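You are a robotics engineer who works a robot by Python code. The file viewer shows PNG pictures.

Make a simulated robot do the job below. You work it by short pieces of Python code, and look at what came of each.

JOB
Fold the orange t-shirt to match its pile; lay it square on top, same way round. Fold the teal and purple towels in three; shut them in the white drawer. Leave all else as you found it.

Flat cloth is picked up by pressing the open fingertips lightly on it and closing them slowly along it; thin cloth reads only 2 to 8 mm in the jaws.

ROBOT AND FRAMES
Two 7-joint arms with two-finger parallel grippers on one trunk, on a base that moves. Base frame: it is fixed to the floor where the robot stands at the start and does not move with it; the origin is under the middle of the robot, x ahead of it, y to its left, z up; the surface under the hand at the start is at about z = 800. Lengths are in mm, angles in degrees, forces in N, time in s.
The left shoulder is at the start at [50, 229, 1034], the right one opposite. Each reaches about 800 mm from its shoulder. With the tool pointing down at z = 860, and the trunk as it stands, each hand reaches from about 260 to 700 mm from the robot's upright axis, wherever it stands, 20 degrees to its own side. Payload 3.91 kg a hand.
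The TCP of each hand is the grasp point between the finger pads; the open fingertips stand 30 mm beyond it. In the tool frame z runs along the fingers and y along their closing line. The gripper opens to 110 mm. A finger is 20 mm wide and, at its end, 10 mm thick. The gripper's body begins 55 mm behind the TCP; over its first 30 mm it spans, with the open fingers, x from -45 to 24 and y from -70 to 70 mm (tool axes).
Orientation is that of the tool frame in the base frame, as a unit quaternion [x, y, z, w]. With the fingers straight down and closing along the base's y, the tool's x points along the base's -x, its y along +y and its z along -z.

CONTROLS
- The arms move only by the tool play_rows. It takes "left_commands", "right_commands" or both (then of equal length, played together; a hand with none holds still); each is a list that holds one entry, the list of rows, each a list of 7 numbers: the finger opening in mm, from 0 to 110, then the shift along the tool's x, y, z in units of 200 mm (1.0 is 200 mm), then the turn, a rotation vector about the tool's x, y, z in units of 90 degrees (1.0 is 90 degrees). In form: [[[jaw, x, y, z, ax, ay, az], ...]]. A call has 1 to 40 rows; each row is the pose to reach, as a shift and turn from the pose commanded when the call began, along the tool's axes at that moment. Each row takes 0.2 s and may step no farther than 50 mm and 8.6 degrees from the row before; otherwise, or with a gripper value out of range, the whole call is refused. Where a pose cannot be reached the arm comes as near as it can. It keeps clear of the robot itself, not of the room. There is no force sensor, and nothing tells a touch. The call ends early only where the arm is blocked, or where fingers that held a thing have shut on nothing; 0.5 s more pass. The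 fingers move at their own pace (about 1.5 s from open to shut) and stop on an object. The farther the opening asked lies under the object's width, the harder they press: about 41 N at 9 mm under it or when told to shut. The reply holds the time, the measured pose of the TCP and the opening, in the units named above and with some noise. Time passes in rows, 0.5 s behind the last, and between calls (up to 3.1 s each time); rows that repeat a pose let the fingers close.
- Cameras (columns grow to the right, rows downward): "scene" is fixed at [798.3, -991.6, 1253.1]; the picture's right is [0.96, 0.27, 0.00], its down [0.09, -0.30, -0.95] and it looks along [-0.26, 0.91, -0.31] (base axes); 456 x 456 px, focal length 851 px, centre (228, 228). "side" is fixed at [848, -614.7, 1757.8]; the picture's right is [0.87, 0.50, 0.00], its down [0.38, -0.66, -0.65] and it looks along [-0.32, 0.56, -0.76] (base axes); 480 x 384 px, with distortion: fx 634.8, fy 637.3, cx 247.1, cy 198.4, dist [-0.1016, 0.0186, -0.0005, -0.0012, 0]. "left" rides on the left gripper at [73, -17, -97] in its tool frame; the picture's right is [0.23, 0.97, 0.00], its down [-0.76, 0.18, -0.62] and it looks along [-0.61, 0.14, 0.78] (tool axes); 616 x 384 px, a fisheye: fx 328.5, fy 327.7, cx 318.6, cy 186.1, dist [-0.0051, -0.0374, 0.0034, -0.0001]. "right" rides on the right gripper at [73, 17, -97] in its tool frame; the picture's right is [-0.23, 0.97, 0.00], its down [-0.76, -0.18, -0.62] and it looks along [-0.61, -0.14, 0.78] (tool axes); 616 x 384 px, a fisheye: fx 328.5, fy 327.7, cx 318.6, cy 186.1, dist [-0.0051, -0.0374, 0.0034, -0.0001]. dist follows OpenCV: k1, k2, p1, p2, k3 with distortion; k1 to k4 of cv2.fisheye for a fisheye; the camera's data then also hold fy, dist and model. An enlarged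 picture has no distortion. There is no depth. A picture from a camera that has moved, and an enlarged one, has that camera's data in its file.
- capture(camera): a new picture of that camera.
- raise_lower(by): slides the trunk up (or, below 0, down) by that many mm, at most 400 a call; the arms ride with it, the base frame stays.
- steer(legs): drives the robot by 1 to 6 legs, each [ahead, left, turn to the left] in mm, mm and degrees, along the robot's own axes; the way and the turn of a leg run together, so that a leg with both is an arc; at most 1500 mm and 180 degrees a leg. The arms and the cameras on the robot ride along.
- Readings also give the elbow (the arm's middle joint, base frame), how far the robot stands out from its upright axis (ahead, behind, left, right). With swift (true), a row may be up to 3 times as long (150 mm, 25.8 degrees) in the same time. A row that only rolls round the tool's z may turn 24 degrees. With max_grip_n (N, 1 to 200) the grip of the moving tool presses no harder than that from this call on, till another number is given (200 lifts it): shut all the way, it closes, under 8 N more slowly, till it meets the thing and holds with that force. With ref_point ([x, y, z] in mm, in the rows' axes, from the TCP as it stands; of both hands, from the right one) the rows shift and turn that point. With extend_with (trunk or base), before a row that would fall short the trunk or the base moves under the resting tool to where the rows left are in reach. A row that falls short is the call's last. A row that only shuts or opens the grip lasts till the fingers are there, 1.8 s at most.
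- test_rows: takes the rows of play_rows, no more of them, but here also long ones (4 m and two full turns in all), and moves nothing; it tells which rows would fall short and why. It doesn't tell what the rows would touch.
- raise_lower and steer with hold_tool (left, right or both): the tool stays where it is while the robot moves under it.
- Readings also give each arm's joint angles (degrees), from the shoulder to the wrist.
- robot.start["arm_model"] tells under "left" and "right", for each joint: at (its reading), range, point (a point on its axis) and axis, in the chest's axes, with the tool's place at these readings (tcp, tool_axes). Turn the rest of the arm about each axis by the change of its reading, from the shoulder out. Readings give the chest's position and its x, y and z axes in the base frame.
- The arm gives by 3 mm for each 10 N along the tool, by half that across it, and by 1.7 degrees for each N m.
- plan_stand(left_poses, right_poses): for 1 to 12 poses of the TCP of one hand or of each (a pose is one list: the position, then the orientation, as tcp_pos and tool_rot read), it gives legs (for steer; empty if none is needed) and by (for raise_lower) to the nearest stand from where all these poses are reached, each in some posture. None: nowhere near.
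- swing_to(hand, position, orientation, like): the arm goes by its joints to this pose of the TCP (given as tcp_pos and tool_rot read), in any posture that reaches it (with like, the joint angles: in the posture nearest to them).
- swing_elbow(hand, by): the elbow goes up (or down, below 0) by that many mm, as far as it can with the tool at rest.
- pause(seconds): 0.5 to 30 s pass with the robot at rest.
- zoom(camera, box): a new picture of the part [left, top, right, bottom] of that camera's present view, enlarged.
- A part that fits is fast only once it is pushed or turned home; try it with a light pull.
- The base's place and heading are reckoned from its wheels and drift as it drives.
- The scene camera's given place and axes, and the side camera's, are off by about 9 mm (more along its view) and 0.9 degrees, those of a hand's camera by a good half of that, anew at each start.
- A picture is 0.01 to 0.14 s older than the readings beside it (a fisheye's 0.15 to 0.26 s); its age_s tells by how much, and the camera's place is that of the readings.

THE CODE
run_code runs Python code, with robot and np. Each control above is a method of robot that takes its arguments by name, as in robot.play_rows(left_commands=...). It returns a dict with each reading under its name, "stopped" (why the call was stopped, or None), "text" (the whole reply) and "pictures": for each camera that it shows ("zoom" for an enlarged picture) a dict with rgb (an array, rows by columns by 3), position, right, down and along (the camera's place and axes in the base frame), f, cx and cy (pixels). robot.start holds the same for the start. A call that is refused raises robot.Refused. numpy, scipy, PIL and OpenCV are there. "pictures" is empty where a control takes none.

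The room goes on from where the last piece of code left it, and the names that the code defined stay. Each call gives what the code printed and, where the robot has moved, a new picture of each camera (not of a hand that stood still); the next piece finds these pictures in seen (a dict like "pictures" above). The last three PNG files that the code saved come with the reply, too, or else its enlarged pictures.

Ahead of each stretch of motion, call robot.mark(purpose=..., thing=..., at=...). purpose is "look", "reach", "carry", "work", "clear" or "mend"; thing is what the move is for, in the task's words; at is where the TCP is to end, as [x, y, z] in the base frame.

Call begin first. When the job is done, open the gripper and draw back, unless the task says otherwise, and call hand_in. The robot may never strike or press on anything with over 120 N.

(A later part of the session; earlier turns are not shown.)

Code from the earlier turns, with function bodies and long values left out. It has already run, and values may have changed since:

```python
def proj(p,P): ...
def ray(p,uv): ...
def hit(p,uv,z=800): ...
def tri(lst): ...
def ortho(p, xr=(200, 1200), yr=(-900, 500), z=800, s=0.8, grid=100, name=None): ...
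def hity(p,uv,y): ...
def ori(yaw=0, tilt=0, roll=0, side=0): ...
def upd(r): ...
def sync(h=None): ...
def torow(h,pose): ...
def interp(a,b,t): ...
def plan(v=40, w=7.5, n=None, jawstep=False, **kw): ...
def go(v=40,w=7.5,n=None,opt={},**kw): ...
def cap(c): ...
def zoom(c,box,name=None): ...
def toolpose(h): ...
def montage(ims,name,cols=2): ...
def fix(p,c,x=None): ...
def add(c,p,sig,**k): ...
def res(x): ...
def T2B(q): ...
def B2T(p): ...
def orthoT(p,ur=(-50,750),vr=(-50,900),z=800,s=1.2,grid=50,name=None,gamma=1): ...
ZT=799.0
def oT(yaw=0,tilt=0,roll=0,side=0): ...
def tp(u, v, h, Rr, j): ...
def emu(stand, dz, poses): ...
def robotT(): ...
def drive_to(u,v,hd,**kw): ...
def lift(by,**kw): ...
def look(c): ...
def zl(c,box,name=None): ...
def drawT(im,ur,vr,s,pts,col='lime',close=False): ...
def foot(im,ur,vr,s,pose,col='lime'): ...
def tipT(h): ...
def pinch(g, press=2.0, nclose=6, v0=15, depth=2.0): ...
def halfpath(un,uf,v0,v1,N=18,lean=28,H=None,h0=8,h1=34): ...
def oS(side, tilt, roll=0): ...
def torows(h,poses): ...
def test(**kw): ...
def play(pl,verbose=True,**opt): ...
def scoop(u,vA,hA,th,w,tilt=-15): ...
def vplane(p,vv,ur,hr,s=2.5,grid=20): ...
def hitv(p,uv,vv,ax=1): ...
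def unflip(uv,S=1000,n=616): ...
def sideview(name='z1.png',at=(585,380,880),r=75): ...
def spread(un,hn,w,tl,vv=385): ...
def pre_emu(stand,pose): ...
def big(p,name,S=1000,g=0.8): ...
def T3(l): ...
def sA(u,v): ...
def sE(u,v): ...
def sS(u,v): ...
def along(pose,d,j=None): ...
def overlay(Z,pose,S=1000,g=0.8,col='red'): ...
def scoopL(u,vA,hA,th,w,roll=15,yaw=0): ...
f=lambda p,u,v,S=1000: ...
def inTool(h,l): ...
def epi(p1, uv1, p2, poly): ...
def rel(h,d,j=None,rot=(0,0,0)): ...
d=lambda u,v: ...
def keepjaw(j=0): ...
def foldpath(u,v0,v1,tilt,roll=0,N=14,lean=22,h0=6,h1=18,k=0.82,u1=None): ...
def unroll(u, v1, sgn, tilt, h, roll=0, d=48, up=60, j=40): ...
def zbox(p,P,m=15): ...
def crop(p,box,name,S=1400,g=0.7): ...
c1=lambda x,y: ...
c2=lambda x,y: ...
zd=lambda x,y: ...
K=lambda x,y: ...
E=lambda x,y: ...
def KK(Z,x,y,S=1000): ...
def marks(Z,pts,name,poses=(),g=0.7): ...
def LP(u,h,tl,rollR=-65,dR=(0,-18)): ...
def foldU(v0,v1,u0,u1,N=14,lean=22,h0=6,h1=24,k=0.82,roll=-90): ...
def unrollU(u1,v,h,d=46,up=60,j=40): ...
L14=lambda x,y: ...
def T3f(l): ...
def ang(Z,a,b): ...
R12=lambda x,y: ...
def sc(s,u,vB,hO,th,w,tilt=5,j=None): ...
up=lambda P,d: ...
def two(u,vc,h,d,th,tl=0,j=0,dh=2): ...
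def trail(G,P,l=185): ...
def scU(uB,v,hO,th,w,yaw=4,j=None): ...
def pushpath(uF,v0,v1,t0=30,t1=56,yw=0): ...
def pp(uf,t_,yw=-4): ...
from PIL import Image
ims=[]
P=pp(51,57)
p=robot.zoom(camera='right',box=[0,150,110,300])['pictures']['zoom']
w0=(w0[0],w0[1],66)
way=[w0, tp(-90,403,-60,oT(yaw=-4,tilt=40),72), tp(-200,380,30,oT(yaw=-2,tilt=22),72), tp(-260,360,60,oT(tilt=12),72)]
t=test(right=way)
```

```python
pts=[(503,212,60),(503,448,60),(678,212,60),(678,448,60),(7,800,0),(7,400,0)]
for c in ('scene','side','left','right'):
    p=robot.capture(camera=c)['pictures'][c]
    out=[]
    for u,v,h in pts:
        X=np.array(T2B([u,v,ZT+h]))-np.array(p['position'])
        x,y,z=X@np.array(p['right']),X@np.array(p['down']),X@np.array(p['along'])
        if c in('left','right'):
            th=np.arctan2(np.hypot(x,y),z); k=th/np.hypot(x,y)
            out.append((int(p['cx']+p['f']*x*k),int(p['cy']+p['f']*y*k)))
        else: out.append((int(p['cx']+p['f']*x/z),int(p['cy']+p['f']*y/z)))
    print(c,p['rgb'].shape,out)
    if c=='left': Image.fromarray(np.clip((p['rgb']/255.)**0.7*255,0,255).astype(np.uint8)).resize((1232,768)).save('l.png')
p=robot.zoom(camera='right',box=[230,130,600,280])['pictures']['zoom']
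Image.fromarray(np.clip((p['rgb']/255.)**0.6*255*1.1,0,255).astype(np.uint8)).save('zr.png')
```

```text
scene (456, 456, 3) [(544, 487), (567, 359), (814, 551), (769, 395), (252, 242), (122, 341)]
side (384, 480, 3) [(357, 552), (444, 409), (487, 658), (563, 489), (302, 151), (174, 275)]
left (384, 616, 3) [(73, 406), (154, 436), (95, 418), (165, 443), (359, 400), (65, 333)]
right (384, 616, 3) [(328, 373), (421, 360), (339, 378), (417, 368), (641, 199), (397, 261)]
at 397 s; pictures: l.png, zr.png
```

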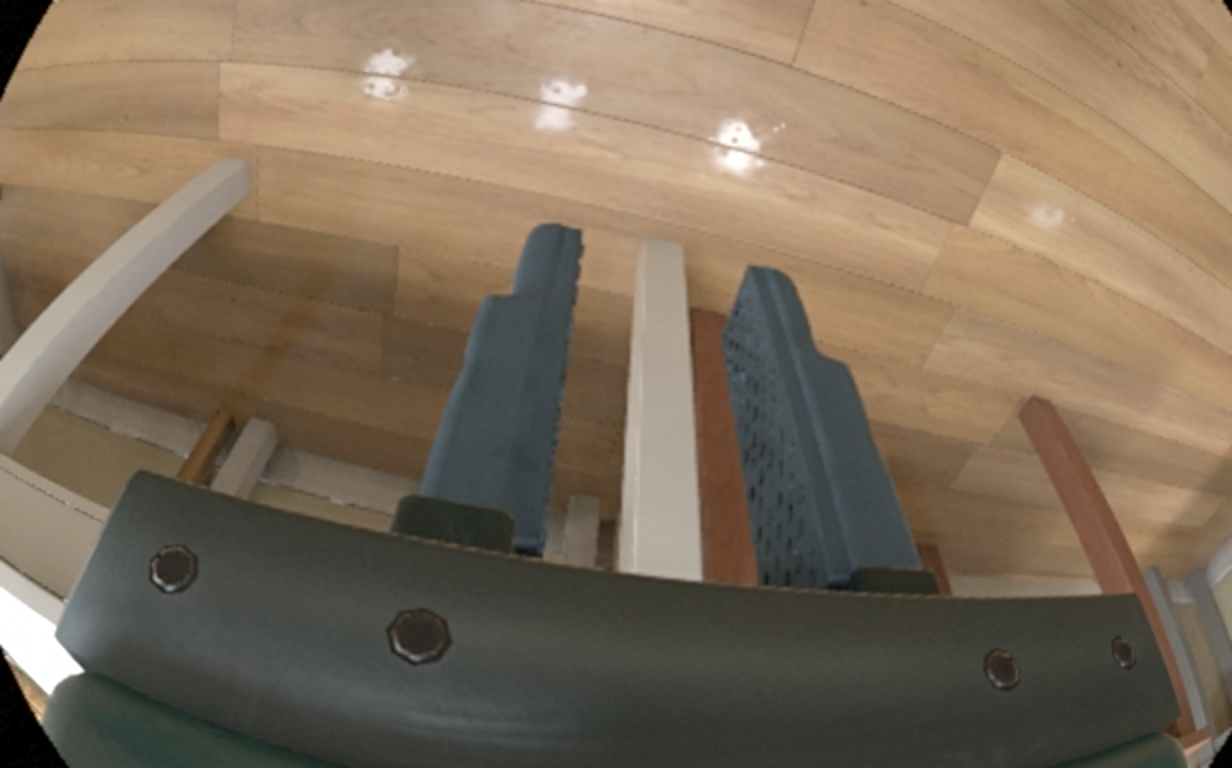

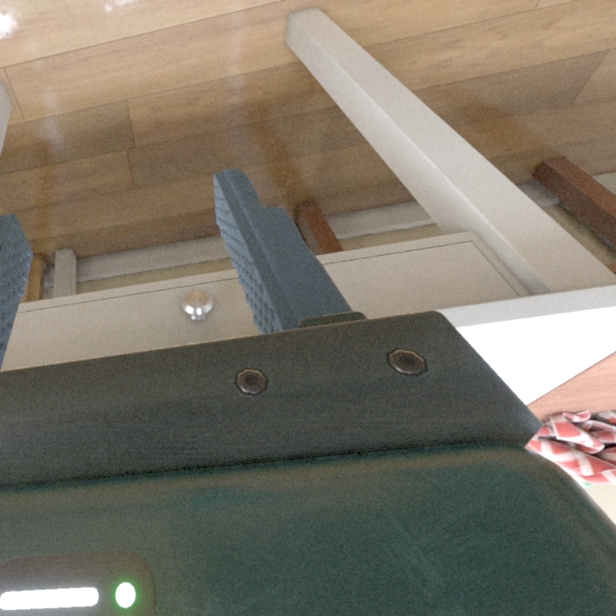

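Request:
hand_in()

```text
Handed in.
```

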